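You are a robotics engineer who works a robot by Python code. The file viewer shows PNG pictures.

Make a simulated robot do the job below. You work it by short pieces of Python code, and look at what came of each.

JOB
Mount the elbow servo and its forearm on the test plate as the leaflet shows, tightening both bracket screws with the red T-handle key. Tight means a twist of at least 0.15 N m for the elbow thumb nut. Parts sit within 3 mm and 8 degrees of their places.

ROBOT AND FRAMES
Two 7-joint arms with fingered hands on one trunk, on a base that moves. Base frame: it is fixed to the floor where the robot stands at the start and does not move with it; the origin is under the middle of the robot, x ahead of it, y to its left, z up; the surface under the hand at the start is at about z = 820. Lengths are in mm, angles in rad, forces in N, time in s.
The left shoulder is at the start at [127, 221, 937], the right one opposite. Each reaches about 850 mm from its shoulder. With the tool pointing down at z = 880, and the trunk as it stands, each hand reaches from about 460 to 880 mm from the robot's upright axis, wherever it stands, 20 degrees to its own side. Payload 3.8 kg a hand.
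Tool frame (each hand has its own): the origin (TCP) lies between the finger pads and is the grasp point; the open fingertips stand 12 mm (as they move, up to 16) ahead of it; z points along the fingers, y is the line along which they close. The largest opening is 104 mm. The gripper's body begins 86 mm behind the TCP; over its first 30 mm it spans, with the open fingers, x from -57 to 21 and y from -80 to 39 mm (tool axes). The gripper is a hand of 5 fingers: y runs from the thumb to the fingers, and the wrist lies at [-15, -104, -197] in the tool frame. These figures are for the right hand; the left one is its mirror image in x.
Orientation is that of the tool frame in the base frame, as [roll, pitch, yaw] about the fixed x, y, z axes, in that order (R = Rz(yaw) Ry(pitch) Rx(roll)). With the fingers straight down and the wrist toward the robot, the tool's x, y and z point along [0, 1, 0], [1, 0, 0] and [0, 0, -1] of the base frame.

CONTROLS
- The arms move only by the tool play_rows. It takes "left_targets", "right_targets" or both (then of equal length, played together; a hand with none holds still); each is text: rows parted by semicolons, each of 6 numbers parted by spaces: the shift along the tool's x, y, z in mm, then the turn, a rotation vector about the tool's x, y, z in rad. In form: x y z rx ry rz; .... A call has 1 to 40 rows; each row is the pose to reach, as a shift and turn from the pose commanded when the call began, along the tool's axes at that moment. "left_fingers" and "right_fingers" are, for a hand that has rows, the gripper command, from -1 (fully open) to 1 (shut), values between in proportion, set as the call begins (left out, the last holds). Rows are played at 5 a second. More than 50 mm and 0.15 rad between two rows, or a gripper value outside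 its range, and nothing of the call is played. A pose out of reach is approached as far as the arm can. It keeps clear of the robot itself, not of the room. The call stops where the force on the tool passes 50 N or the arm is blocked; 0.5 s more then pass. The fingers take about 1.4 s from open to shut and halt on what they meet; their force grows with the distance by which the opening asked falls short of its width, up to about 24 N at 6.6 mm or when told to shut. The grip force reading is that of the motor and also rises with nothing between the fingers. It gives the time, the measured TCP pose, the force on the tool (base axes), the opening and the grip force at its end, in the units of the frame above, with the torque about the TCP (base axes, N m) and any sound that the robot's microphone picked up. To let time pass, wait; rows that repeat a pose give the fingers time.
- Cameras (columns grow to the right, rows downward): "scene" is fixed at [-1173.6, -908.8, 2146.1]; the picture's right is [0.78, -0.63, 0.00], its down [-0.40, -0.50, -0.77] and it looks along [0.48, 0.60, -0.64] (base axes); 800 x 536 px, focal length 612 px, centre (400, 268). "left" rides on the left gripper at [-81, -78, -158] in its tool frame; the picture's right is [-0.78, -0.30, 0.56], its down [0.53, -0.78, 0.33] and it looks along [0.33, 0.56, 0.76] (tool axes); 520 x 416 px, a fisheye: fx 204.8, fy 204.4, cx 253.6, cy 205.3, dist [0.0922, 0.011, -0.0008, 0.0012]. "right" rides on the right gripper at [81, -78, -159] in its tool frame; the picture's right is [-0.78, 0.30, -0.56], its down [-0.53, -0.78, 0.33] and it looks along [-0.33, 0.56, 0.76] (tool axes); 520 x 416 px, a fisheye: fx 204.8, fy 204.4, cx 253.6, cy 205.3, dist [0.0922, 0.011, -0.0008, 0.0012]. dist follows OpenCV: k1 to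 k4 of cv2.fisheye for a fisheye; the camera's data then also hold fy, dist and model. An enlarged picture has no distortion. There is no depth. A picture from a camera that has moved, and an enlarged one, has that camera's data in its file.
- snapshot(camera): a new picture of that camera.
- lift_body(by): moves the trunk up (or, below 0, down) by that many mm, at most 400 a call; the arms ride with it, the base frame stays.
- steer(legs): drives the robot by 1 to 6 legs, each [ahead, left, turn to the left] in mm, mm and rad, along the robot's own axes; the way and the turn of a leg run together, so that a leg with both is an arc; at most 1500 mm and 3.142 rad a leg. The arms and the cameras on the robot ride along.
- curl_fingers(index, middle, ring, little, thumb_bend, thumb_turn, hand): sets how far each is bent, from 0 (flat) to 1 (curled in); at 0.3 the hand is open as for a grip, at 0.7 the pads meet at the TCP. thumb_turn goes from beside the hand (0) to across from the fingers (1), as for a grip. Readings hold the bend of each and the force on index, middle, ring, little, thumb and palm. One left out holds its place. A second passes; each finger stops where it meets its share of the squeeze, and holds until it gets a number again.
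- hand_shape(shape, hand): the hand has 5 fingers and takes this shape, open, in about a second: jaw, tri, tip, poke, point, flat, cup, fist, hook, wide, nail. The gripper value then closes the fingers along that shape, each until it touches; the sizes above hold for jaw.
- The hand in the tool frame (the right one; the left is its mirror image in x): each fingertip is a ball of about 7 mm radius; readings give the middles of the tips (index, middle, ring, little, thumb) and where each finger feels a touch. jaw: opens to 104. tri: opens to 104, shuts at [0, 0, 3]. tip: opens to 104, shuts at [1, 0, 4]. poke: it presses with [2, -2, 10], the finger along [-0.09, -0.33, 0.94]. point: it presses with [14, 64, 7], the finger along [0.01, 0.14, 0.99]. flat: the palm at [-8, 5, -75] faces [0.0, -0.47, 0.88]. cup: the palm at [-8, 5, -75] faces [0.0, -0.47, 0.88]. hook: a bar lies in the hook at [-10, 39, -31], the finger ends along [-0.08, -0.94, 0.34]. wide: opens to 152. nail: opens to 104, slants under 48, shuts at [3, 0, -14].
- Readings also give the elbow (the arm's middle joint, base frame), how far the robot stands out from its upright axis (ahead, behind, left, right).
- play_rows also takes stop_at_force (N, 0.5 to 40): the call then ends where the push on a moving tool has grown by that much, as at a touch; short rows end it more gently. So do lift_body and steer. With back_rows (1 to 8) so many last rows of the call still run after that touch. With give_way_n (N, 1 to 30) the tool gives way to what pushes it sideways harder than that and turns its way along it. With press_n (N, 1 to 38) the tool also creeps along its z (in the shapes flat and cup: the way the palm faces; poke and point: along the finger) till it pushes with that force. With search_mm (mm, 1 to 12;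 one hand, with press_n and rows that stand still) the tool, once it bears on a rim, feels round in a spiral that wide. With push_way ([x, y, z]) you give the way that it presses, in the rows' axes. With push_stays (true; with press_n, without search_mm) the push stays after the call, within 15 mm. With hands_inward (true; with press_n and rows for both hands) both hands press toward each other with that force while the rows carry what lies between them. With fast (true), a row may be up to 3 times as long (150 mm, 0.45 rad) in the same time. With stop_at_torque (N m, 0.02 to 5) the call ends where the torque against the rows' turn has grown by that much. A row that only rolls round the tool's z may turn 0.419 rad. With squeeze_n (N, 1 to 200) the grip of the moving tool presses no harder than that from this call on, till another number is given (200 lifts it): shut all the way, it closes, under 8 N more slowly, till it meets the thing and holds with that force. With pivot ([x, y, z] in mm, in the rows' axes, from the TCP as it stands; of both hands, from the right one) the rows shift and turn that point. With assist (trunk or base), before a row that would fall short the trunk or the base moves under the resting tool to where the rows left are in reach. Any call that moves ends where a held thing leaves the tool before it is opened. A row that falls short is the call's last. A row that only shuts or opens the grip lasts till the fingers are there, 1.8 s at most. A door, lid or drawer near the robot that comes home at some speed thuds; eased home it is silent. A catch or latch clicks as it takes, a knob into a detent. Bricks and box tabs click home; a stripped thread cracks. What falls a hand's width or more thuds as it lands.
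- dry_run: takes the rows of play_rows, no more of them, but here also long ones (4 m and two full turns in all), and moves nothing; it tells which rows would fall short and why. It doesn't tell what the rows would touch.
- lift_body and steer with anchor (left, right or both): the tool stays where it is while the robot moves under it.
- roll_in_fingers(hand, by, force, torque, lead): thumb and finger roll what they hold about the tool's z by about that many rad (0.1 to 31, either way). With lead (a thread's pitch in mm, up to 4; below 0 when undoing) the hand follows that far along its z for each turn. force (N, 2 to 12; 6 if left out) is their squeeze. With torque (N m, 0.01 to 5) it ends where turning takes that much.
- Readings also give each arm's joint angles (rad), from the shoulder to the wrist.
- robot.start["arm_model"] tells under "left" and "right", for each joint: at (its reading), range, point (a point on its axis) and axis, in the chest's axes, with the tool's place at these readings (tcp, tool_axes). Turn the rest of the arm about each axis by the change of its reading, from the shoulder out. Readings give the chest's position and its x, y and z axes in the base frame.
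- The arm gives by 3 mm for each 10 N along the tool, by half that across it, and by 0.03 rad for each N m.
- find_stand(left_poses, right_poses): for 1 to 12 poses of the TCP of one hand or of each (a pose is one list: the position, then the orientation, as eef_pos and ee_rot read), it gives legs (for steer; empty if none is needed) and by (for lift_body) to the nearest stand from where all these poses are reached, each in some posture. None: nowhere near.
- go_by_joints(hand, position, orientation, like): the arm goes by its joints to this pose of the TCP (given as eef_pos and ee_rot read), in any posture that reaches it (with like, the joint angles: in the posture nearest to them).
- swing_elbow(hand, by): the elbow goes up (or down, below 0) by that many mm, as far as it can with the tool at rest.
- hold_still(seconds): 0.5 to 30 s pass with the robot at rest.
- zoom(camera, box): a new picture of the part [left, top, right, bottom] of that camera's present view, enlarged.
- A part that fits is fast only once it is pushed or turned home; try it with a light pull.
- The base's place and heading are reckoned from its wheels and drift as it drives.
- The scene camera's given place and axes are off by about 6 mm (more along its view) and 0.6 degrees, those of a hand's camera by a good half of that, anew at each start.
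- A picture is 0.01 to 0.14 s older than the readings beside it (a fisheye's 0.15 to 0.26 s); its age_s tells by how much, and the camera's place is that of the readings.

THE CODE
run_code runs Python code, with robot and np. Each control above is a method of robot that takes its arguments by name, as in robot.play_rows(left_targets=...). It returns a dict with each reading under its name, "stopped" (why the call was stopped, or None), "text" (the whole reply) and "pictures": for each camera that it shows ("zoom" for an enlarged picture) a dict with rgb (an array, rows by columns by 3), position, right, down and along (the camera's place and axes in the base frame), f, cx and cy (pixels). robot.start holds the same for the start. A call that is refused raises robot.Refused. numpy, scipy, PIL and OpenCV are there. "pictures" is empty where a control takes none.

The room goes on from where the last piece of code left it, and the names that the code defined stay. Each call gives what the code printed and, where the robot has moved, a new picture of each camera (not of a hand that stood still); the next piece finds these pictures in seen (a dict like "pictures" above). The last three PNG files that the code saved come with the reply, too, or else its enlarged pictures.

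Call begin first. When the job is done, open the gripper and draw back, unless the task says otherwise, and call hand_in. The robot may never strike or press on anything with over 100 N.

Request:
begin()

```text
The code runs in /workdir/runs/start0.
time_s: 0.0
left_eef_pos: [560.8, 37.8, 1101.4]
left_ee_rot: [-3.14, 0.0, 1.571]
left_force: [-0.3, 1.0, 0.2]
left_wrist_torque: [-0.01, -0.03, -0.01]
left_grip_width: 103.8
left_gripper_force: 0.0
left_shape: jaw
left_bend: [0.3, 0.3, 0.3, 0.3, 0.3, 0.97]
left_finger forces: [0.0, 0.0, 0.1, 0.1, 0.0, 0.1]
left_fingertips: [[-6.2, 58.2, 3.5], [10.5, 59.8, 3.1], [28.1, 60.4, 0.0], [42.8, 56.9, -19.0], [0.1, -59.0, 1.4]]
left_joint angles: [2.452, 0.297, -1.016, 1.372, 1.265, -2.011, 0.956]
left_elbow: [377.9, 282.2, 1074.2]
right_eef_pos: [406.3, -306.0, 1130.2]
right_ee_rot: [-3.141, 0.0, 1.57]
right_force: [-0.5, -0.3, -0.9]
right_wrist_torque: [0.02, 0.0, 0.02]
right_grip_width: 103.7
right_gripper_force: 0.0
right_shape: jaw
right_bend: [0.3, 0.3, 0.3, 0.3, 0.3, 0.97]
right_finger forces: [0.1, 0.0, 0.1, 0.1, 0.1, 0.1]
right_fingertips: [[6.7, 57.9, 2.6], [-11.1, 59.4, 3.7], [-28.1, 59.1, 0.8], [-43.1, 56.7, -18.9], [0.4, -58.1, 2.3]]
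right_joint angles: [0.735, 2.142, 0.646, 1.765, 2.147, -1.681, 0.506]
right_elbow: [97.8, -459.6, 1109.1]
trunk travel left (down, up): [-50.0, 406.0]
robot x, y, heading: [-0.9, -0.2, -0.003]
stands out: [637.0, 324.0, 361.0, 535.0]
chest position: [90.4, 0.3, 953.6]
chest axes: [[0.9097, 0.0, -0.4153], [0.0, 1.0, 0.0001], [0.4153, -0.0001, 0.9097]]
at 0 s; pictures: scene, right, left
```

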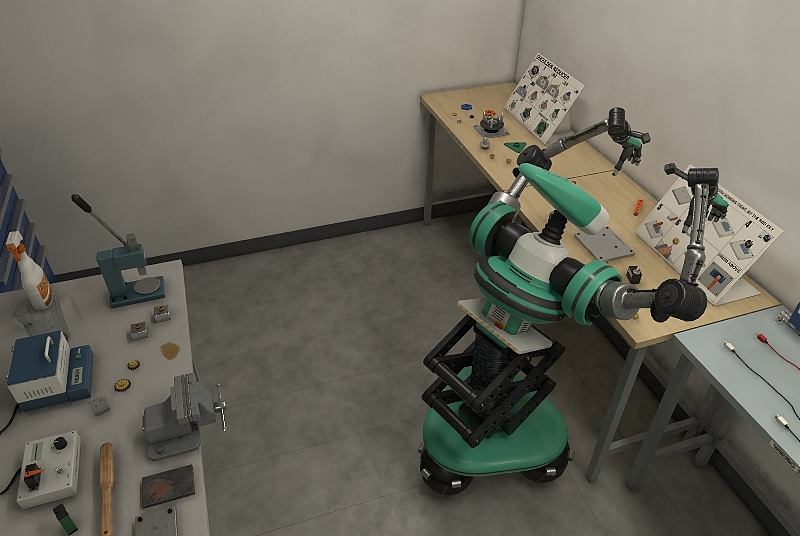

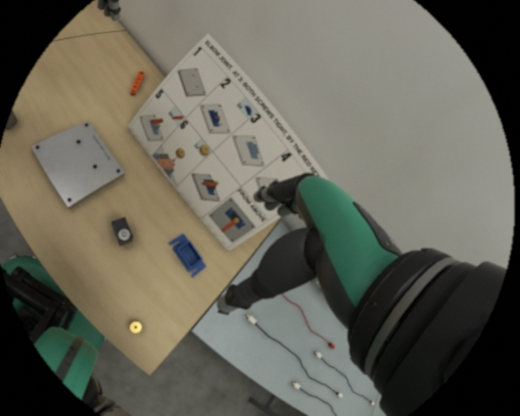

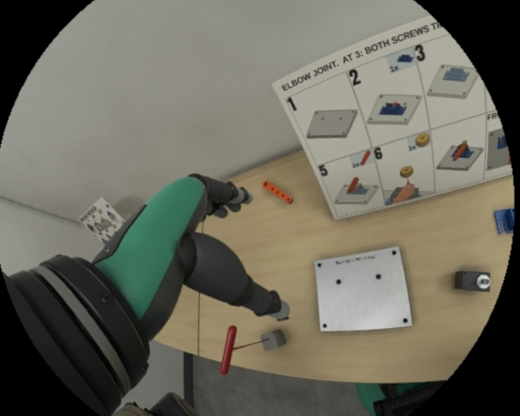

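```python
import numpy as np, cv2
from PIL import Image
print(robot.start.keys())
print(robot.start['arm_model'])
for k,v in robot.start['pictures'].items():
    print(k,{a:b for a,b in v.items() if a!='rgb'})
r=robot.zoom(camera='left',box=[265,10,520,230]); print(r['text'])
Image.fromarray(r['pictures']['zoom']['rgb']).save('a.png')
print({a:b for a,b in r['pictures']['zoom'].items() if a!='rgb'})
r=robot.zoom(camera='right',box=[110,25,340,255])
Image.fromarray(r['pictures']['zoom']['rgb']).save('b.png')
r=robot.zoom(camera='scene',box=[630,160,790,310])
Image.fromarray(r['pictures']['zoom']['rgb']).save('c.png')
```

```text
dict_keys(['stopped', 'text', 'time_s', 'left_eef_pos', 'left_ee_rot', 'left_force', 'left_wrist_torque', 'left_grip_width', 'left_gripper_force', 'left_shape', 'left_bend', 'left_finger forces', 'left_fingertips', 'left_joint angles', 'left_elbow', 'right_eef_pos', 'right_ee_rot', 'right_force', 'right_wrist_torque', 'right_grip_width', 'right_gripper_force', 'right_shape', 'right_bend', 'right_finger forces', 'right_fingertips', 'right_joint angles', 'right_elbow', 'trunk travel left (down, up)', 'robot x, y, heading', 'stands out', 'chest position', 'chest axes', 'pictures', 'arm_model'])
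{'left': {'at': [2.45219, 0.29671, -1.01578, 1.37235, 1.26624, -2.0101, 0.95574], 'range': [[-1.15192, 2.96706], [-0.40143, 2.56563], [-2.56563, 2.56563], [0.03491, 2.51327], [-2.86234, 2.86234], [-2.00713, 2.00713], [-3.00197, 3.00197]], 'point': [[39.6, 152.1, 0.1], [39.6, 221.2, 0.1], [92.9, 246.8, 64.8], [209.8, 282.5, 231.2], [215.9, 218.2, 319.1], [188.2, 53.3, 466.7], [236.6, 53.4, 440.5]], 'axis': [[0.0, -1.0, 0.0001], [-0.7718, 0.0001, 0.6358], [-0.6081, -0.2924, -0.7381], [0.7539, -0.504, -0.4214], [0.124, 0.7391, -0.6621], [-0.3894, -0.5775, -0.7175], [-0.8788, -0.0005, 0.4772]], 'slides': [False, False, False, False, False, False, False], 'tcp': [365.1, 38.4, 330.5], 'tool_axes': [[-0.0007, 1.0, -0.0004], [0.91, 0.0008, 0.4146], [0.4146, 0.0, -0.91]]}, 'right': {'at': [0.73409, 2.14204, 0.64577, 1.76505, 2.14623, -1.67988, 0.50597], 'range': [[-1.15192, 2.96706], [-0.40143, 2.56563], [-2.56563, 2.56563], [0.03491, 2.51327], [-2.86234, 2.86234], [-2.00713, 2.00713], [-3.00197, 3.00197]], 'point': [[39.6, -152.0, 0.1], [39.6, -221.0, 0.2], [7.8, -294.7, 35.3], [-58.7, -457.1, 144.3], [-34.4, -429.1, 246.8], [36.7, -321.6, 428.9], [85.0, -321.6, 402.7]], 'axis': [[0.0, -1.0, 0.0001], [-0.7422, 0.0, -0.6702], [-0.3624, -0.8412, 0.4014], [-0.8969, 0.4318, 0.0953], [0.3186, 0.4817, 0.8164], [0.2308, -0.8748, 0.426], [0.8792, -0.0001, -0.4765]], 'slides': [False, False, False, False, False, False, False], 'tcp': [213.6, -306.6, 292.9], 'tool_axes': [[0.0001, 1.0, 0.0001], [0.9097, -0.0002, 0.4154], [0.4154, 0.0, -0.9097]]}}
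scene {'position': array([-1173.6,  -908.8,  2146.1]), 'right': array([ 0.7793, -0.6266,  0.    ]), 'down': array([-0.3993, -0.4966, -0.7707]), 'along': array([ 0.483 ,  0.6006, -0.6372]), 'f': 611.6, 'cx': 400.0, 'cy': 268.0, 'age_s': 0.03}
right {'position': array([ 328.9, -225.1, 1289. ]), 'right': array([ 0.2958, -0.7762,  0.5568]), 'down': array([-0.7779, -0.534 , -0.3311]), 'along': array([ 0.5544, -0.3352, -0.7618]), 'f': 204.8, 'cx': 253.6, 'cy': 205.3, 'fy': 204.4, 'dist': array([ 0.0922,  0.011 , -0.0008,  0.0012]), 'model': 'fisheye', 'age_s': 0.189}
left {'position': array([ 482.6,  -42.7, 1259.8]), 'right': array([-0.2967, -0.776 , -0.5566]), 'down': array([-0.7779,  0.5344, -0.3303]), 'along': array([ 0.5539,  0.335 , -0.7622]), 'f': 204.8, 'cx': 253.6, 'cy': 205.3, 'fy': 204.4, 'dist': array([ 0.0922,  0.011 , -0.0008,  0.0012]), 'model': 'fisheye', 'age_s': 0.188}
0.59 times; it has an f, cx and cy of its own
{'position': array([ 482.6,  -42.7, 1259.8]), 'right': array([-0.2967, -0.776 , -0.5566]), 'down': array([-0.7779,  0.5344, -0.3303]), 'along': array([ 0.5539,  0.335 , -0.7622]), 'f': 121.3, 'cx': 259.8, 'cy': 259.8, 'age_s': 0.188}
at 0 s; pictures: a.png, b.png, c.png
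```

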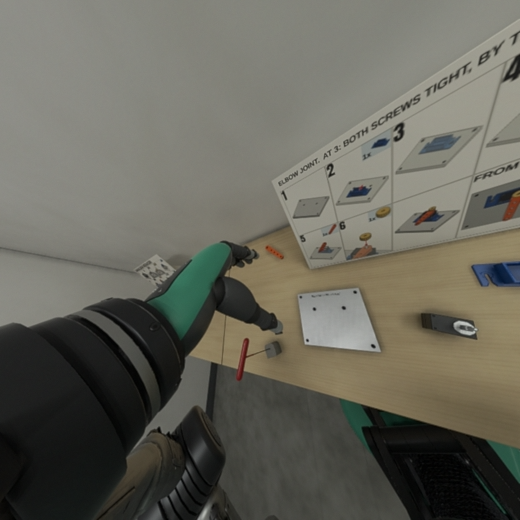

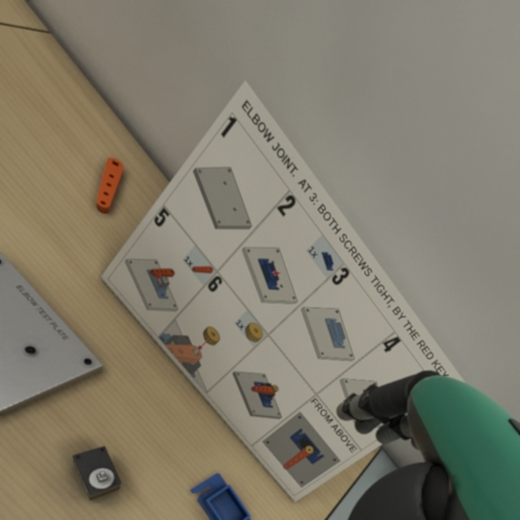

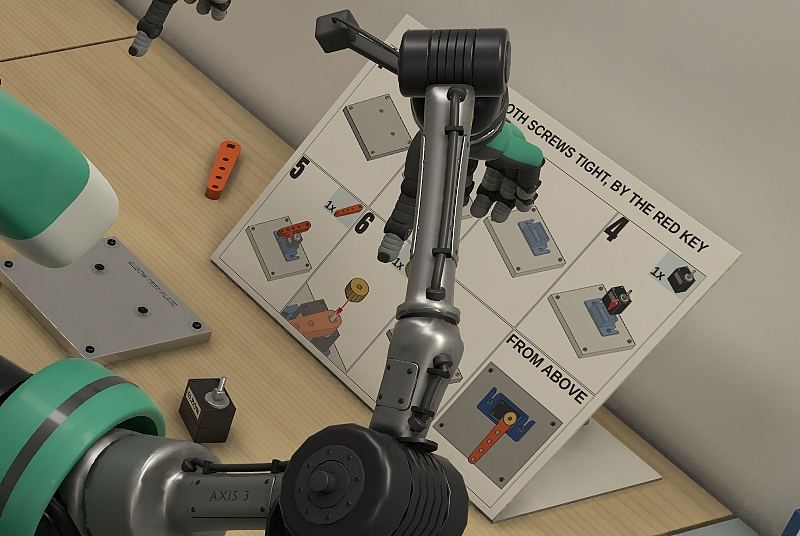

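```python
def Z(cam,box,name=None):
    r=robot.zoom(camera=cam,box=[int(b) for b in box]); p=r['pictures']['zoom']
    if name: Image.fromarray(p['rgb']).save(name)
    return p
def mont(ps,name,cols=2):
    ims=[p['rgb'] if isinstance(p,dict) else p for p in ps]
    h=max(i.shape[0] for i in ims); w=max(i.shape[1] for i in ims)
    rows=(len(ims)+cols-1)//cols
    M=np.zeros((rows*h,cols*w,3),np.uint8)
    for k,i in enumerate(ims):
        M[(k//cols)*h:(k//cols)*h+i.shape[0],(k%cols)*w:(k%cols)*w+i.shape[1]]=i
    Image.fromarray(M).save(name)
ps=[Z('left',[350,40,430,130]),Z('left',[410,35,490,115]),Z('left',[315,140,395,220]),Z('left',[370,125,450,210])]
mont(ps,'a.png')
ps=[Z('right',[200,195,260,255]),Z('right',[175,160,235,220]),Z('right',[185,90,245,150]),Z('right',[155,225,220,290])]
mont(ps,'b.png')
ps=[Z('scene',[700,240,760,300]),Z('scene',[725,210,785,270]),Z('scene',[635,200,695,260]),Z('scene',[570,215,650,290])]
mont(ps,'c.png')
```

```text
at 0 s; pictures: a.png, b.png, c.png
```

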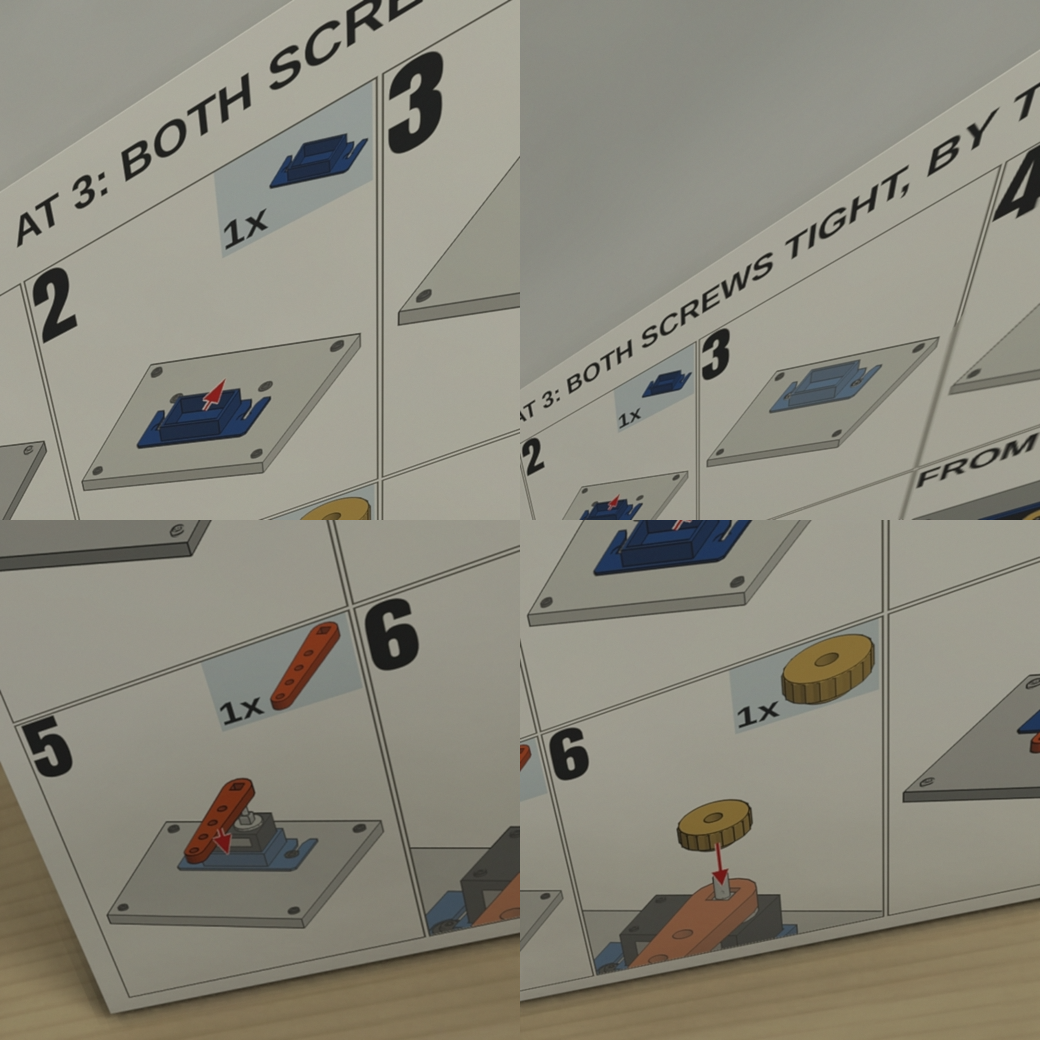

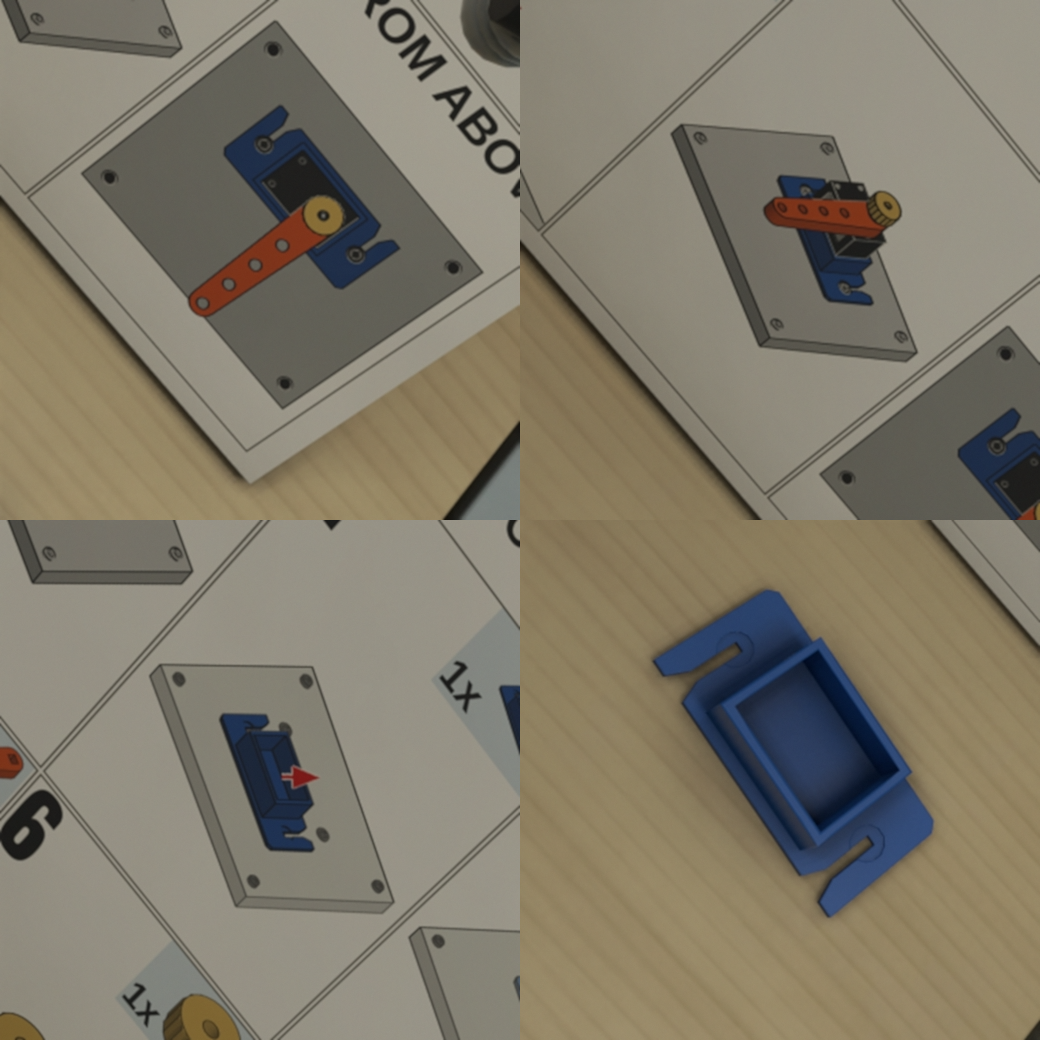

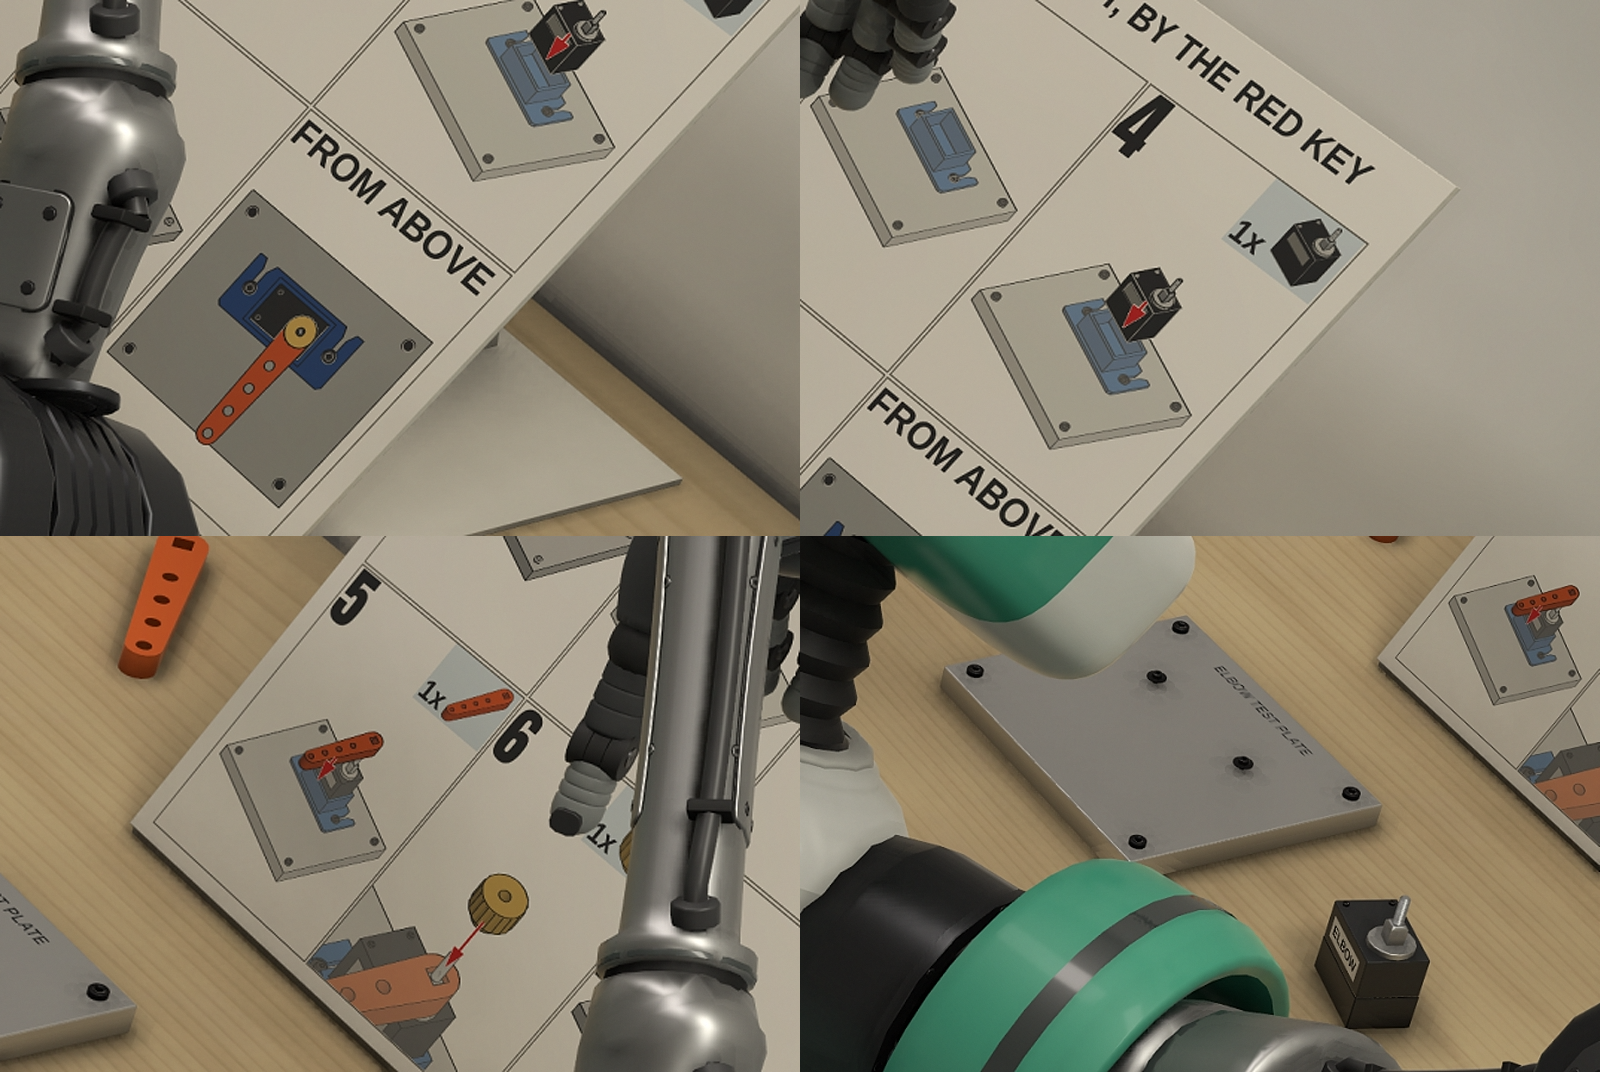

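```python
from scipy.spatial.transform import Rotation as Rot
np.set_printoptions(precision=2,suppress=True,linewidth=160)
def proj(p,P):
    P=np.asarray(P,float); d=P-p['position']
    x=d@p['right']; y=d@p['down']; z=d@p['along']
    if p.get('model')=='fisheye':
        r=np.hypot(x,y); th=np.arctan2(r,z); k=p['dist']
        td=th*(1+k[0]*th**2+k[1]*th**4+k[2]*th**6+k[3]*th**8)
        s=td/np.maximum(r,1e-9)
        return np.stack([p['cx']+p['f']*x*s,p['cy']+p['fy']*y*s],-1)
    z=np.where(z>1e-6,z,1e-6)
    return np.stack([p['cx']+p['f']*x/z,p['cy']+p['f']*y/z],-1)
def ray(p,uv):
    u,v=uv
    if p.get('model')=='fisheye':
        a=(u-p['cx'])/p['f']; b=(v-p['cy'])/p['fy']; td=np.hypot(a,b); th=td; k=p['dist']
        for _ in range(30): th=td/(1+k[0]*th**2+k[1]*th**4+k[2]*th**6+k[3]*th**8)
        d=np.array([np.sin(th)*a/max(td,1e-9),np.sin(th)*b/max(td,1e-9),np.cos(th)])
    else:
        d=np.array([(u-p['cx'])/p['f'],(v-p['cy'])/p['f'],1.]); d/=np.linalg.norm(d)
    return d[0]*p['right']+d[1]*p['down']+d[2]*p['along']
def onz(p,uv,z):
    d=ray(p,uv); return p['position']+d*(z-p['position'][2])/d[2]
def tri(obs):
    A=np.zeros((3,3)); b=np.zeros(3)
    for p,uv in obs:
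        d=ray(p,uv); d/=np.linalg.norm(d); M=np.eye(3)-np.outer(d,d); A+=M; b+=M@p['position']
    X=np.linalg.solve(A,b)
    return X,[np.linalg.norm(np.cross(X-p['position'],ray(p,uv))) for p,uv in obs]
def ortho(p,c,half,z,n=700,grid=10):
    # up = +x, left = +y
    s=2*half/n
    jj,ii=np.meshgrid(np.arange(n),np.arange(n))
    P=np.stack([c[0]+half-(ii+.5)*s,c[1]+half-(jj+.5)*s,np.full(ii.shape,float(z))],-1)
    uv=proj(p,P).astype(np.float32)
    im=cv2.remap(p['rgb'],uv[...,0]-0.5*0,uv[...,1]-0.5*0,cv2.INTER_CUBIC)
    im=np.ascontiguousarray(im)
    if grid:
        for x in np.arange(np.ceil((c[0]-half)/grid)*grid,c[0]+half,grid):
            i=int(round((c[0]+half-x)/s-.5)); cv2.line(im,(0,i),(10,i),(255,255,0),1); cv2.putText(im,'%d'%x,(12,i+4),0,0.38,(255,255,0),1)
        for y in np.arange(np.ceil((c[1]-half)/grid)*grid,c[1]+half,grid):
            j=int(round((c[1]+half-y)/s-.5)); cv2.line(im,(j,0),(j,10),(255,255,0),1); cv2.putText(im,'%d'%y,(j-14,22),0,0.38,(255,255,0),1)
    return im
S=robot.start['pictures']
mont([ortho(S['left'],(560,-100),350,820,grid=50),ortho(S['right'],(560,-100),350,820,grid=50)],'a.png')
ps=[Z('left',[210,310,300,390]),Z('left',[255,165,305,215]),Z('right',[105,215,140,250]),Z('right',[118,310,154,346])]
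mont(ps,'b.png')
```

```text
at 0 s; pictures: a.png, b.png
```

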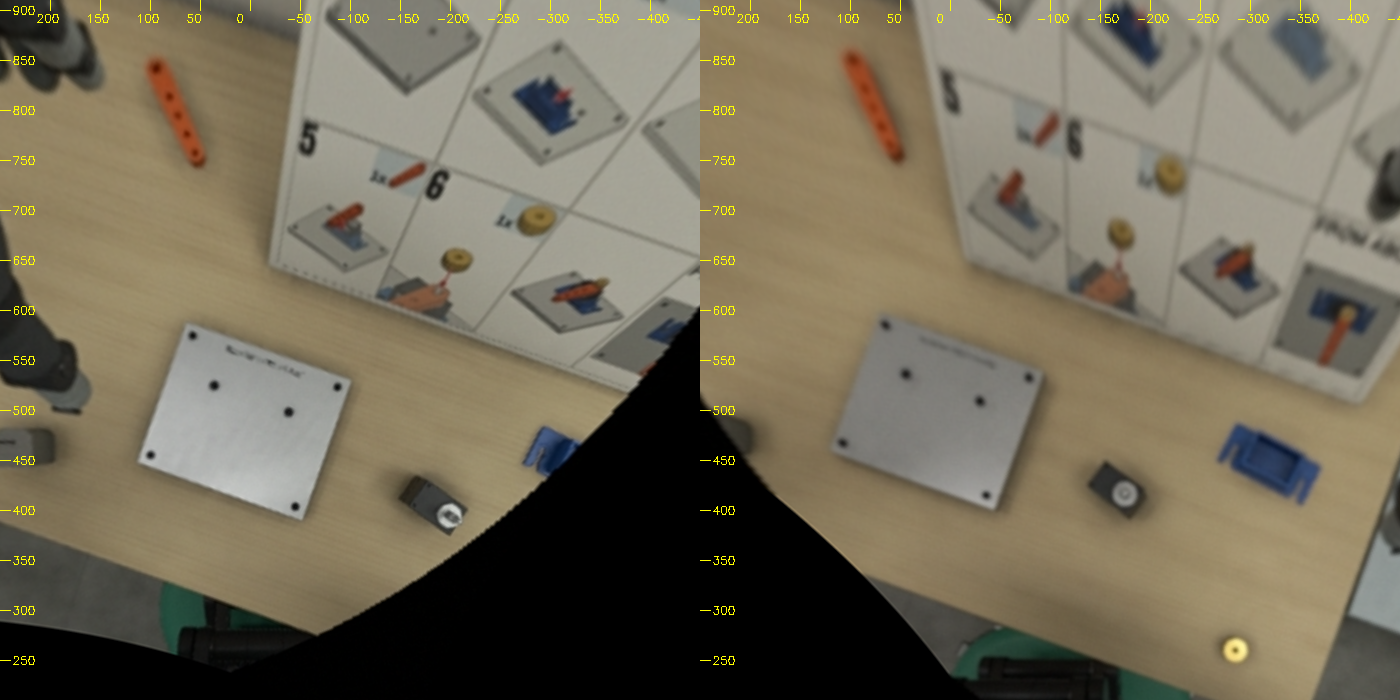

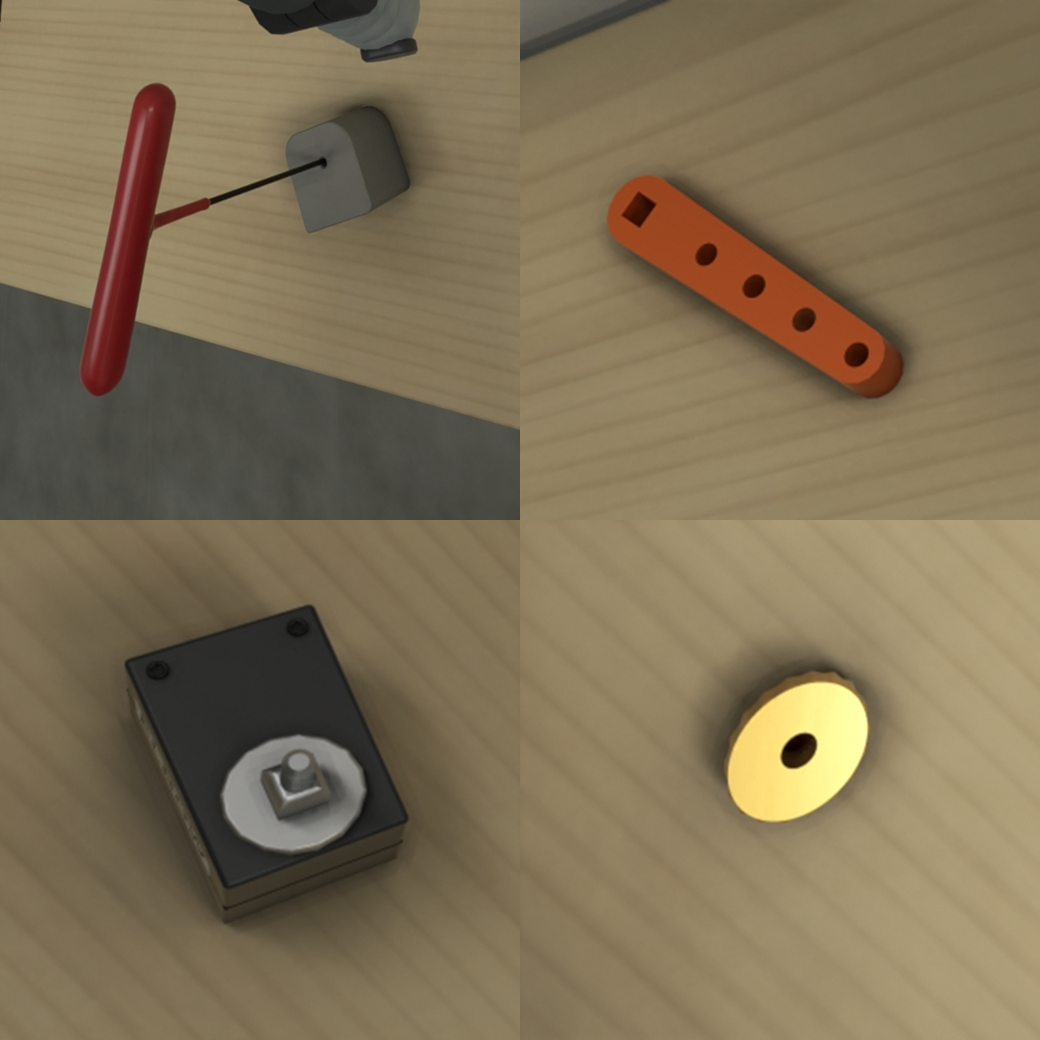

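```python
from scipy.optimize import least_squares
AM=robot.start['arm_model']
def fk(h,q,ch=None):
    m=AM[h]; R=np.eye(3); t=np.zeros(3); pts=[]
    for i in range(7):
        a=np.array(m['axis'][i]); a=a/np.linalg.norm(a); p=np.array(m['point'][i])
        pts.append(R@p+t)
        Ri=Rot.from_rotvec(a*(q[i]-m['at'][i])).as_matrix()
        t=R@(p-Ri@p)+t; R=R@Ri
    P=R@np.array(m['tcp'])+t; Rt=R@np.array(m['tool_axes']).T
    if ch is not None:
        P=ch[0]+ch[1]@P; Rt=ch[1]@Rt; pts=[ch[0]+ch[1]@p for p in pts]
    return P,Rt,pts
def chest(r): return np.array(r['chest position']),np.array(r['chest axes']).T
L=robot.start
for h in ('left','right'):
    P,R,pts=fk(h,L[h+'_joint angles'],chest(L)); print(P,L[h+'_eef_pos'],R,np.array(pts))
def Rdown(yawdeg):
    # yaw 0: tool y along base +x
    return Rot.from_euler('z',yawdeg,degrees=True).as_matrix()@np.array([[0,1,0],[1,0,0],[0,0,-1.]]).T
def eul(R): return list(Rot.from_matrix(R).as_euler('xyz'))
def ik(h,P,R,ch,q0):
    lo=np.array(AM[h]['range'])[:,0]+.03; hi=np.array(AM[h]['range'])[:,1]-.03
    q0=np.clip(q0,lo+1e-3,hi-1e-3)
    def f(q):
        p,r,_=fk(h,q,ch); return np.r_[(p-P)/100,Rot.from_matrix(r@R.T).as_rotvec(),0.003*(q-q0)]
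    s=least_squares(f,q0,bounds=(lo,hi),max_nfev=60)
    return s.x,np.linalg.norm(s.fun[:6])
def pose(r,h): return np.array(r[h+'_eef_pos'],float),Rot.from_euler('xyz',r[h+'_ee_rot']).as_matrix()
def rows_to(P0,R0,targets):
    out=[]
    for P,R in targets:
        out.append(np.r_[R0.T@(np.asarray(P)-P0),Rot.from_matrix(R0.T@R).as_rotvec()])
    return '; '.join(' '.join('%.4f'%v for v in r) for r in out)
P0,R0=pose(L,'right')
t=[((448,-320,900),Rdown(y)) for y in (0,-30,-60,-90,-110,-130)]
print(robot.dry_run(right_targets=rows_to(P0,R0,t))['text'])
t=[((448,-320,900),Rdown(y)) for y in (0,30,60,90,120,150,170)]
print(robot.dry_run(right_targets=rows_to(P0,R0,t))['text'])
t=[((500,0,900),Rdown(y)) for y in (0,30,60,90,120,150,170)]
print(robot.dry_run(right_targets=rows_to(P0,R0,t))['text'])
t=[((500,0,900),Rdown(y)) for y in (0,-30,-60,-90,-110,-130)]
print(robot.dry_run(right_targets=rows_to(P0,R0,t))['text'])
```

```text
[ 560.06   39.14 1102.56] [560.8, 37.8, 1101.4] [[-0.  1. -0.]
 [ 1.  0.  0.]
 [ 0. -0. -1.]] [[ 126.47  152.4   937.26]
 [ 126.47  221.5   937.27]
 [ 201.82  247.12  973.97]
 [ 377.29  282.86 1076.76]
 [ 419.41  218.58 1154.17]
 [ 455.67   53.71 1299.94]
 [ 488.82   53.9  1256.  ]]
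[ 405.89 -306.27 1131.49] [406.3, -306.0, 1130.2] [[-0.  1. -0.]
 [ 1. -0.  0.]
 [ 0. -0. -1.]] [[ 126.47 -151.7   937.23]
 [ 126.51 -220.7   937.31]
 [ 112.12 -294.41  982.43]
 [  96.77 -456.82 1109.17]
 [ 161.35 -428.82 1192.4 ]
 [ 301.49 -321.33 1328.7 ]
 [ 334.54 -321.32 1284.8 ]]
every row is in reach
right fingertips at the last pose, as now bent (base frame): [[416.0, -369.0, 897.0], [402.0, -359.0, 896.0], [389.0, -348.0, 900.0], [379.0, -337.0, 919.0], [486.0, -275.0, 898.0]]
every row is in reach
right fingertips at the last pose, as now bent (base frame): [[390.0, -317.0, 897.0], [392.0, -300.0, 896.0], [395.0, -283.0, 900.0], [400.0, -268.0, 919.0], [507.0, -331.0, 898.0]]
right hand would fall short: row 1, 2, 5, 6, 7 (row 1: joint 2 at its end (1 is at the shoulder); short by 21.0 mm and 0.0 rad; the last pose is in reach with the trunk moved by 50.0 mm; with assist the robot looks for a place from which the rows are in reach)
right fingertips at the last pose, as now bent (base frame): [[442.0, 4.0, 897.0], [444.0, 20.0, 896.0], [447.0, 37.0, 900.0], [452.0, 52.0, 920.0], [558.0, -11.0, 899.0]]
right hand would fall short: row 1, 2, 3, 4, 5, 6 (row 1: joint 2 at its end (1 is at the shoulder); short by 21.0 mm and 0.0 rad; the last pose is in reach with the trunk moved by 50.0 mm; with assist the robot looks for a place from which the rows are in reach)
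right fingertips at the last pose, as now bent (base frame): [[468.0, -49.0, 897.0], [454.0, -39.0, 896.0], [441.0, -28.0, 900.0], [431.0, -17.0, 919.0], [538.0, 45.0, 899.0]]
at 0 s; pictures: scene
```

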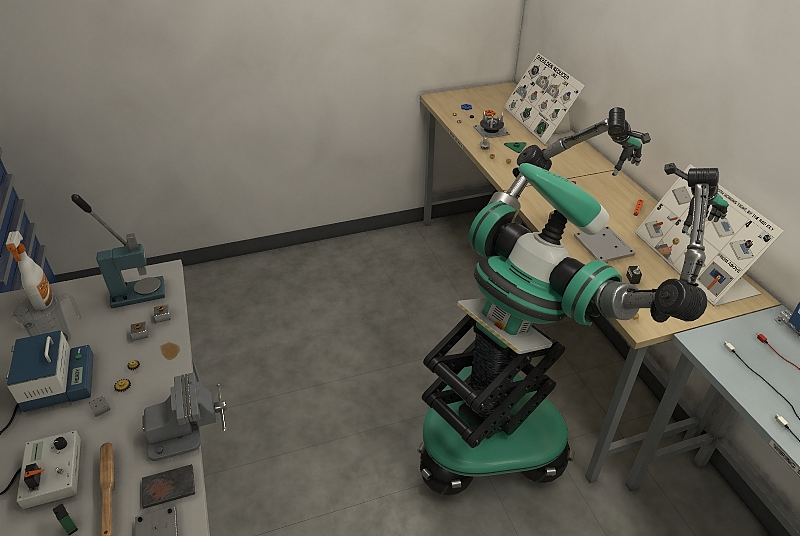

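```python
ST={'r':robot.start}
def upd(r):
    ST['r']=r; return r
def cur(h): return pose(ST['r'],h)
def yawof(R): return np.degrees(np.arctan2(R[1,1],R[0,1]))
def brief(r,hs=('left','right')):
    if r.get('stopped'): print('STOPPED:',r['stopped'])
    for h in hs:
        if h+'_eef_pos' not in r: continue
        P,R=pose(r,h)
        print('t%.1f'%r['time_s'],h,P,'yaw %.1f'%yawof(R),'z',np.round(R[:,2],3).tolist(),'F',r[h+'_force'],'T',r[h+'_wrist_torque'],'w',r[h+'_grip_width'],'g',r[h+'_gripper_force'],'ff',r.get(h+'_finger forces'))
    for k in r:
        if 'sound' in k or 'heard' in k: print(k,r[k])
def interp(P0,R0,way,step=40,astep=0.13):
    out=[]
    for P,R in way:
        P=np.asarray(P,float); rv=Rot.from_matrix(R0.T@R).as_rotvec()
        n=max(1,int(np.ceil(np.linalg.norm(P-P0)/step)),int(np.ceil(np.linalg.norm(rv)/astep)))
        for i in range(1,n+1):
            out.append((P0+(P-P0)*i/n,R0@Rot.from_rotvec(rv*i/n).as_matrix()))
        P0,R0=P,R
    return out
def move(h,way,step=40,astep=0.13,hold=0,fingers=None,dry=False,quiet=False,**kw):
    if isinstance(way,tuple): way=[way]
    P0,R0=cur(h); T=interp(P0,R0,way,step,astep); T+= [T[-1]]*hold
    assert len(T)<=40,len(T)
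    a={h+'_targets':rows_to(P0,R0,T)}
    if dry:
        print(robot.dry_run(**a)['text'].split('\n')[0]); return
    if fingers is not None: a[h+'_fingers']=fingers
    r=upd(robot.play_rows(**a,**kw))
    if not quiet: brief(r,(h,))
    return r
def rel(h,d=(0,0,0),yaw=0,n=1,hold=0,fingers=None,quiet=False,**kw):
    # shift d in base axes and turn about base z, from the commanded pose
    P0,R0=cur(h); T=[(P0+np.array(d,float)*i/n,Rot.from_euler('z',yaw*i/n,degrees=True).as_matrix()@R0) for i in range(1,n+1)]
    T+=[T[-1]]*hold
    a={h+'_targets':rows_to(P0,R0,T)}
    if fingers is not None: a[h+'_fingers']=fingers
    r=upd(robot.play_rows(**a,**kw))
    if not quiet: brief(r,(h,))
    return r
def snap(c): return robot.snapshot(camera=c)['pictures'][c]
def ZP(cam,P,half=18,base=None):
    p=base or snap(cam); u,v=proj(p,P)
    z=Z(cam,[round(u-half),round(v-half),round(u+half),round(v+half)])
    if cam!='scene':
        z['tcp'],z['R']=cur(cam); z['cam']=cam
    return z
r=move('right',((430,-290,960),Rdown(-20)))
print(r['text'])
```

```text
t1.6 right [ 431.5 -290.6  958.2] yaw -19.6 z [0.0, 0.003, -1.0] F [-0.2, 0.5, 0.1] T [0.02, 0.02, 0.01] w 103.7 g 0.1 ff [0.0, 0.0, 0.1, 0.1, 0.1, 0.0]
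time_s: 1.6
left_eef_pos: [560.8, 37.9, 1101.5]
left_ee_rot: [-3.14, 0.0, 1.571]
left_force: [0.1, 0.9, 0.0]
left_wrist_torque: [-0.01, 0.01, -0.05]
left_grip_width: 103.8
left_gripper_force: 0.1
left_shape: jaw
left_bend: [0.3, 0.3, 0.3, 0.3, 0.3, 0.97]
left_finger forces: [0.0, 0.1, 0.1, 0.1, 0.0, 0.0]
left_fingertips: [[-6.2, 58.2, 3.5], [10.5, 59.8, 3.1], [28.1, 60.4, 0.0], [42.8, 56.9, -19.0], [0.1, -59.0, 1.4]]
left_joint angles: [2.452, 0.297, -1.016, 1.372, 1.265, -2.011, 0.955]
left_elbow: [379.5, 280.6, 1075.7]
right_eef_pos: [431.5, -290.6, 958.2]
right_ee_rot: [-3.141, -0.003, 1.228]
right_force: [-0.2, 0.5, 0.1]
right_wrist_torque: [0.02, 0.02, 0.01]
right_grip_width: 103.7
right_gripper_force: 0.1
right_shape: jaw
right_bend: [0.3, 0.3, 0.3, 0.3, 0.3, 0.97]
right_finger forces: [0.0, 0.0, 0.1, 0.1, 0.1, 0.0]
right_fingertips: [[6.7, 57.9, 2.6], [-11.1, 59.4, 3.7], [-28.1, 59.1, 0.8], [-43.1, 56.7, -18.9], [0.4, -58.1, 2.3]]
right_joint angles: [0.833, 1.927, 0.347, 2.325, 1.77, -1.569, 1.119]
right_elbow: [108.4, -490.5, 1050.4]
right joints allow a turn about the tool's z of: [1.745, -3.142]
trunk travel left (down, up): [-50.0, 406.0]
robot x, y, heading: [-0.9, -0.2, -0.003]
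stands out: [636.0, 324.0, 361.0, 569.0]
chest position: [90.2, 0.3, 953.7]
chest axes: [[0.9098, 0.0, -0.4151], [0.0, 1.0, 0.0002], [0.4151, -0.0001, 0.9098]]
at 2 s; pictures: scene, right
```

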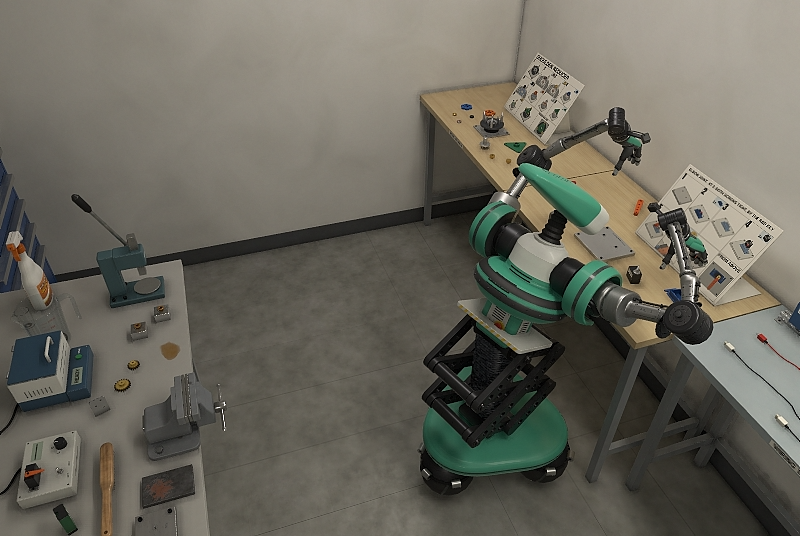

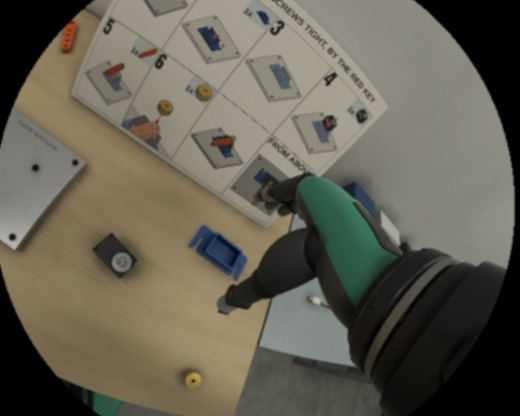

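```python
V={}
b=snap('right')
V['r1']=dict(base=b,br=ZP('right',(448,-320,830),36,b),sv=ZP('right',(420,-170,845),28,b),nut=ZP('right',(260,-285,828),18,b),s2=ZP('right',(503,-33,835),18,b))
V['r1']['tcp'],V['r1']['R']=cur('right')
mont([V['r1'][k] for k in ('br','sv','nut','s2')],'a.png')
ps=[Z('right',[240,45,310,115]),Z('right',[285,95,355,165]),Z('right',[175,5,245,75]),Z('right',[185,115,250,180])]
mont(ps,'b.png')
for k in ('br','sv','nut','s2'): print(V['r1'][k]['f'],V['r1'][k]['cx'],V['r1'][k]['cy'])
p=Z('scene',[630,160,790,310],'c.png')
```

```text
1367.3 493.1 -65.1
1223.6 1239.4 -70.2
1464.1 833.8 -1336.1
1081.4 1933.7 565.4
at 2 s; pictures: a.png, b.png, c.png
```

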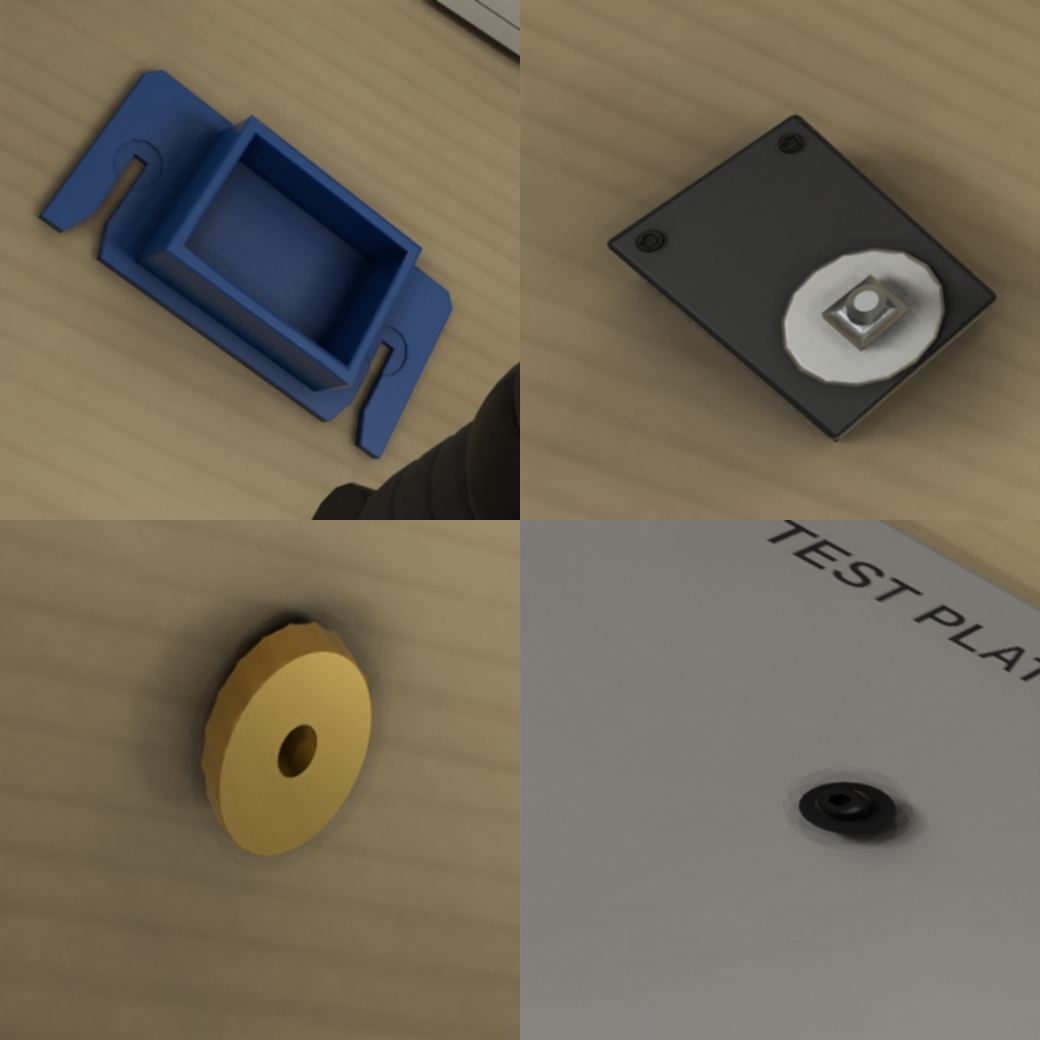

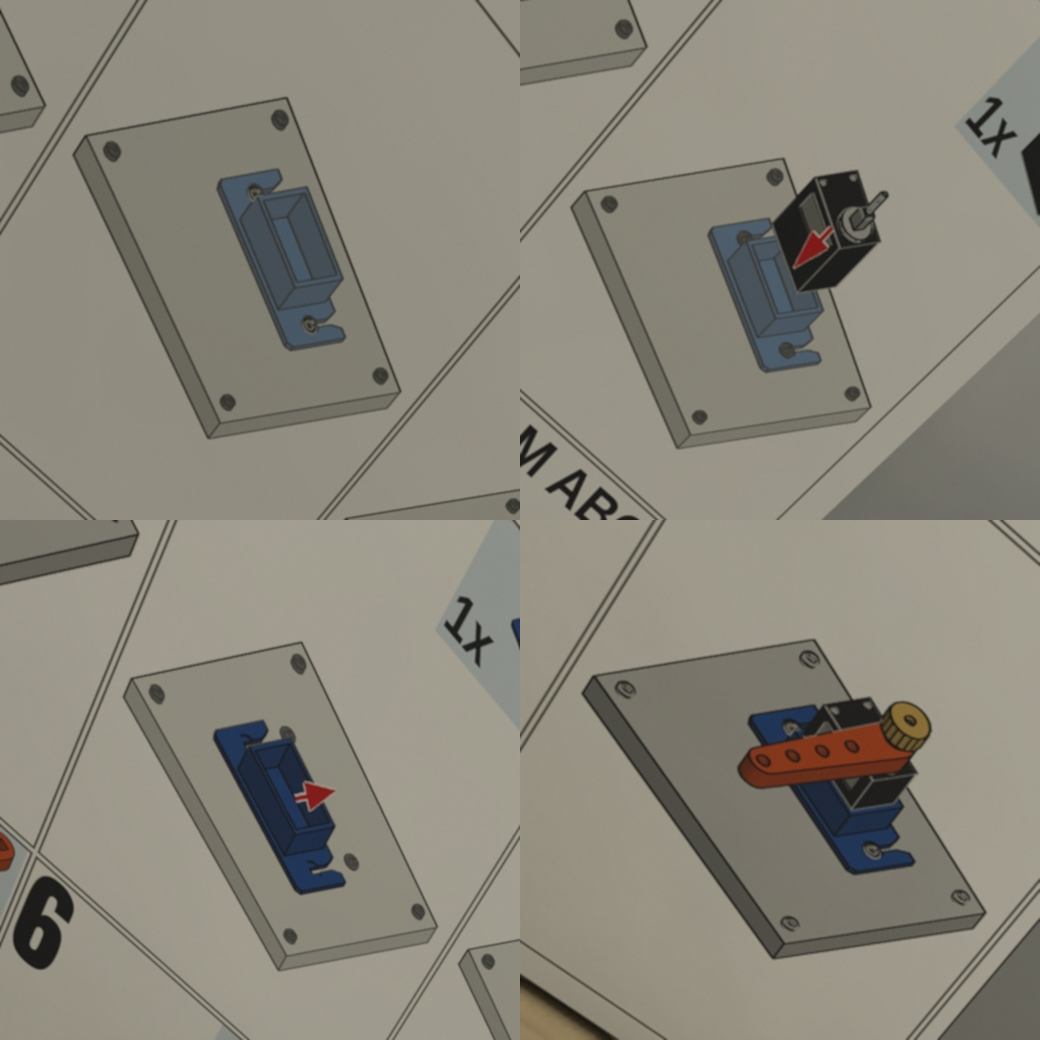

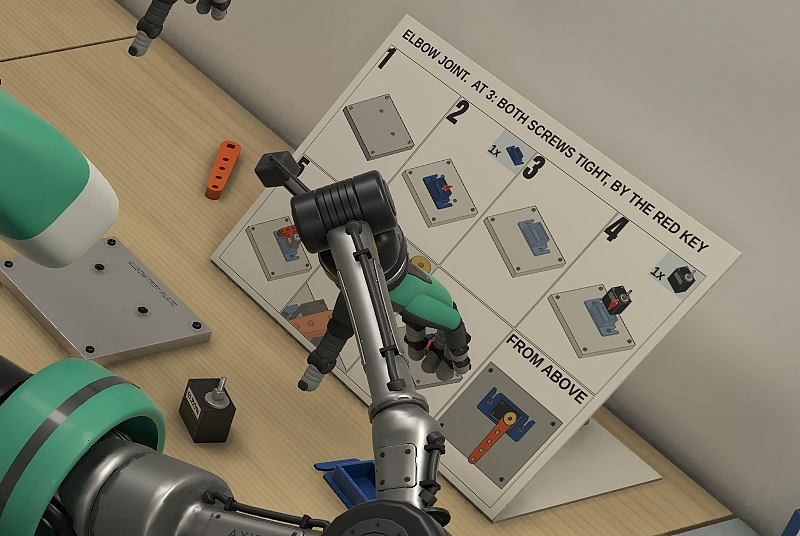

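```python
import time
t0=time.time()
ch=chest(ST['r']); q0=np.array(ST['r']['right_joint angles'])
def yawrange(h,P,ch,q0,y0=20):
    q,e=ik(h,np.array(P,float),Rdown(y0),ch,q0)
    q,e=ik(h,np.array(P,float),Rdown(y0),ch,q)
    if e>0.01: return None
    out=[]
    for s in (-1,1):
        qq=q.copy(); y=y0
        while abs(y-y0)<260:
            q2,e=ik(h,np.array(P,float),Rdown(y+15*s),ch,qq)
            if e>0.01 or np.abs(q2-qq).max()>0.8: break
            qq=q2; y+=15*s
        out.append(y)
    return out
for z in (860,960):
  print('z',z)
  for x in (450,550,650):
    print(x,[ (y,yawrange('right',(x,y,z),ch,q0)) for y in (-300,-200,-100,0,100)])
print(time.time()-t0)
```

```text
z 860
450 [(-300, [-130, 170]), (-200, [20, 215]), (-100, [-40, 170]), (0, [20, 125]), (100, None)]
550 [(-300, [-115, 155]), (-200, [-85, 155]), (-100, [-25, 125]), (0, [20, 80]), (100, None)]
650 [(-300, [-130, 110]), (-200, [-55, 95]), (-100, [-10, 80]), (0, None), (100, None)]
z 960
450 [(-300, [-100, 140]), (-200, [-85, 155]), (-100, [-40, 155]), (0, [20, 110]), (100, None)]
550 [(-300, [-85, 125]), (-200, [-70, 140]), (-100, [-25, 110]), (0, None), (100, None)]
650 [(-300, [-70, 80]), (-200, [-40, 80]), (-100, [5, 65]), (0, None), (100, None)]
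56.228318214416504
at 2 s; pictures: none, as the robot has not moved
```

```python
b=V['r1']['base']
print('leaflet TL',tri([(S['left'],(272,83)),(S['right'],(209,34)),(S['scene'],(690,163.5))]))
print('leaflet BL',tri([(S['left'],(334,220)),(S['right'],(128,127)),(b,(71,95))]))
print('leaflet BR',tri([(S['right'],(228,250)),(b,(268,227)),(S['scene'],(715,305.5))]))
print('leaflet TR',tri([(b,(388,106)),(S['scene'],(783.5,231))]))
print('nut',tri([(S['right'],(136,327)),(b,(192.5,380.5))]))
print('screw R',tri([(S['right'],(95,167)),(b,(35.5,167.5)),(S['left'],(378.5,276.5))]))
print('screw L',tri([(S['right'],(79,141)),(S['left'],(338.5,281.5))]))
r=move('left',((470,230,1080),Rdown(-20)))
```

```text
leaflet TL (array([ 805.36,  -71.79, 1069.02]), [np.float64(3.1040571023562804), np.float64(6.2926701387142385), np.float64(9.087999997116865)])
leaflet BL (array([645.94, -19.51, 823.43]), [np.float64(2.760370956544695), np.float64(1.1154349413823883), np.float64(1.6584400702772752)])
leaflet BR (array([ 512.8 , -422.12,  805.9 ]), [np.float64(7.083856250011081), np.float64(6.375751276131754), np.float64(2.3829714876131103)])
leaflet TR (array([ 646.55, -472.83, 1074.94]), [np.float64(7.4807332461391685), np.float64(7.4809900206328255)])
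nut (array([ 261.8 , -285.41,  832.65]), [np.float64(0.031708547490781815), np.float64(0.031709401483122526)])
screw R (array([498.21, -41.26, 842.28]), [np.float64(0.8792916996783351), np.float64(1.8493747163873722), np.float64(2.673149952790035)])
screw L (array([523.14,  28.34, 848.67]), [np.float64(2.590853583722824), np.float64(2.5906016172146704)])
t3.3 left [ 466.9  230.3 1080.9] yaw -20.1 z [0.008, 0.0, -1.0] F [0.3, -0.9, -0.8] T [-0.01, -0.03, 0.03] w 103.8 g 0.0 ff [0.1, 0.0, 0.0, 0.1, 0.1, 0.0]
at 3 s; pictures: scene, left
```

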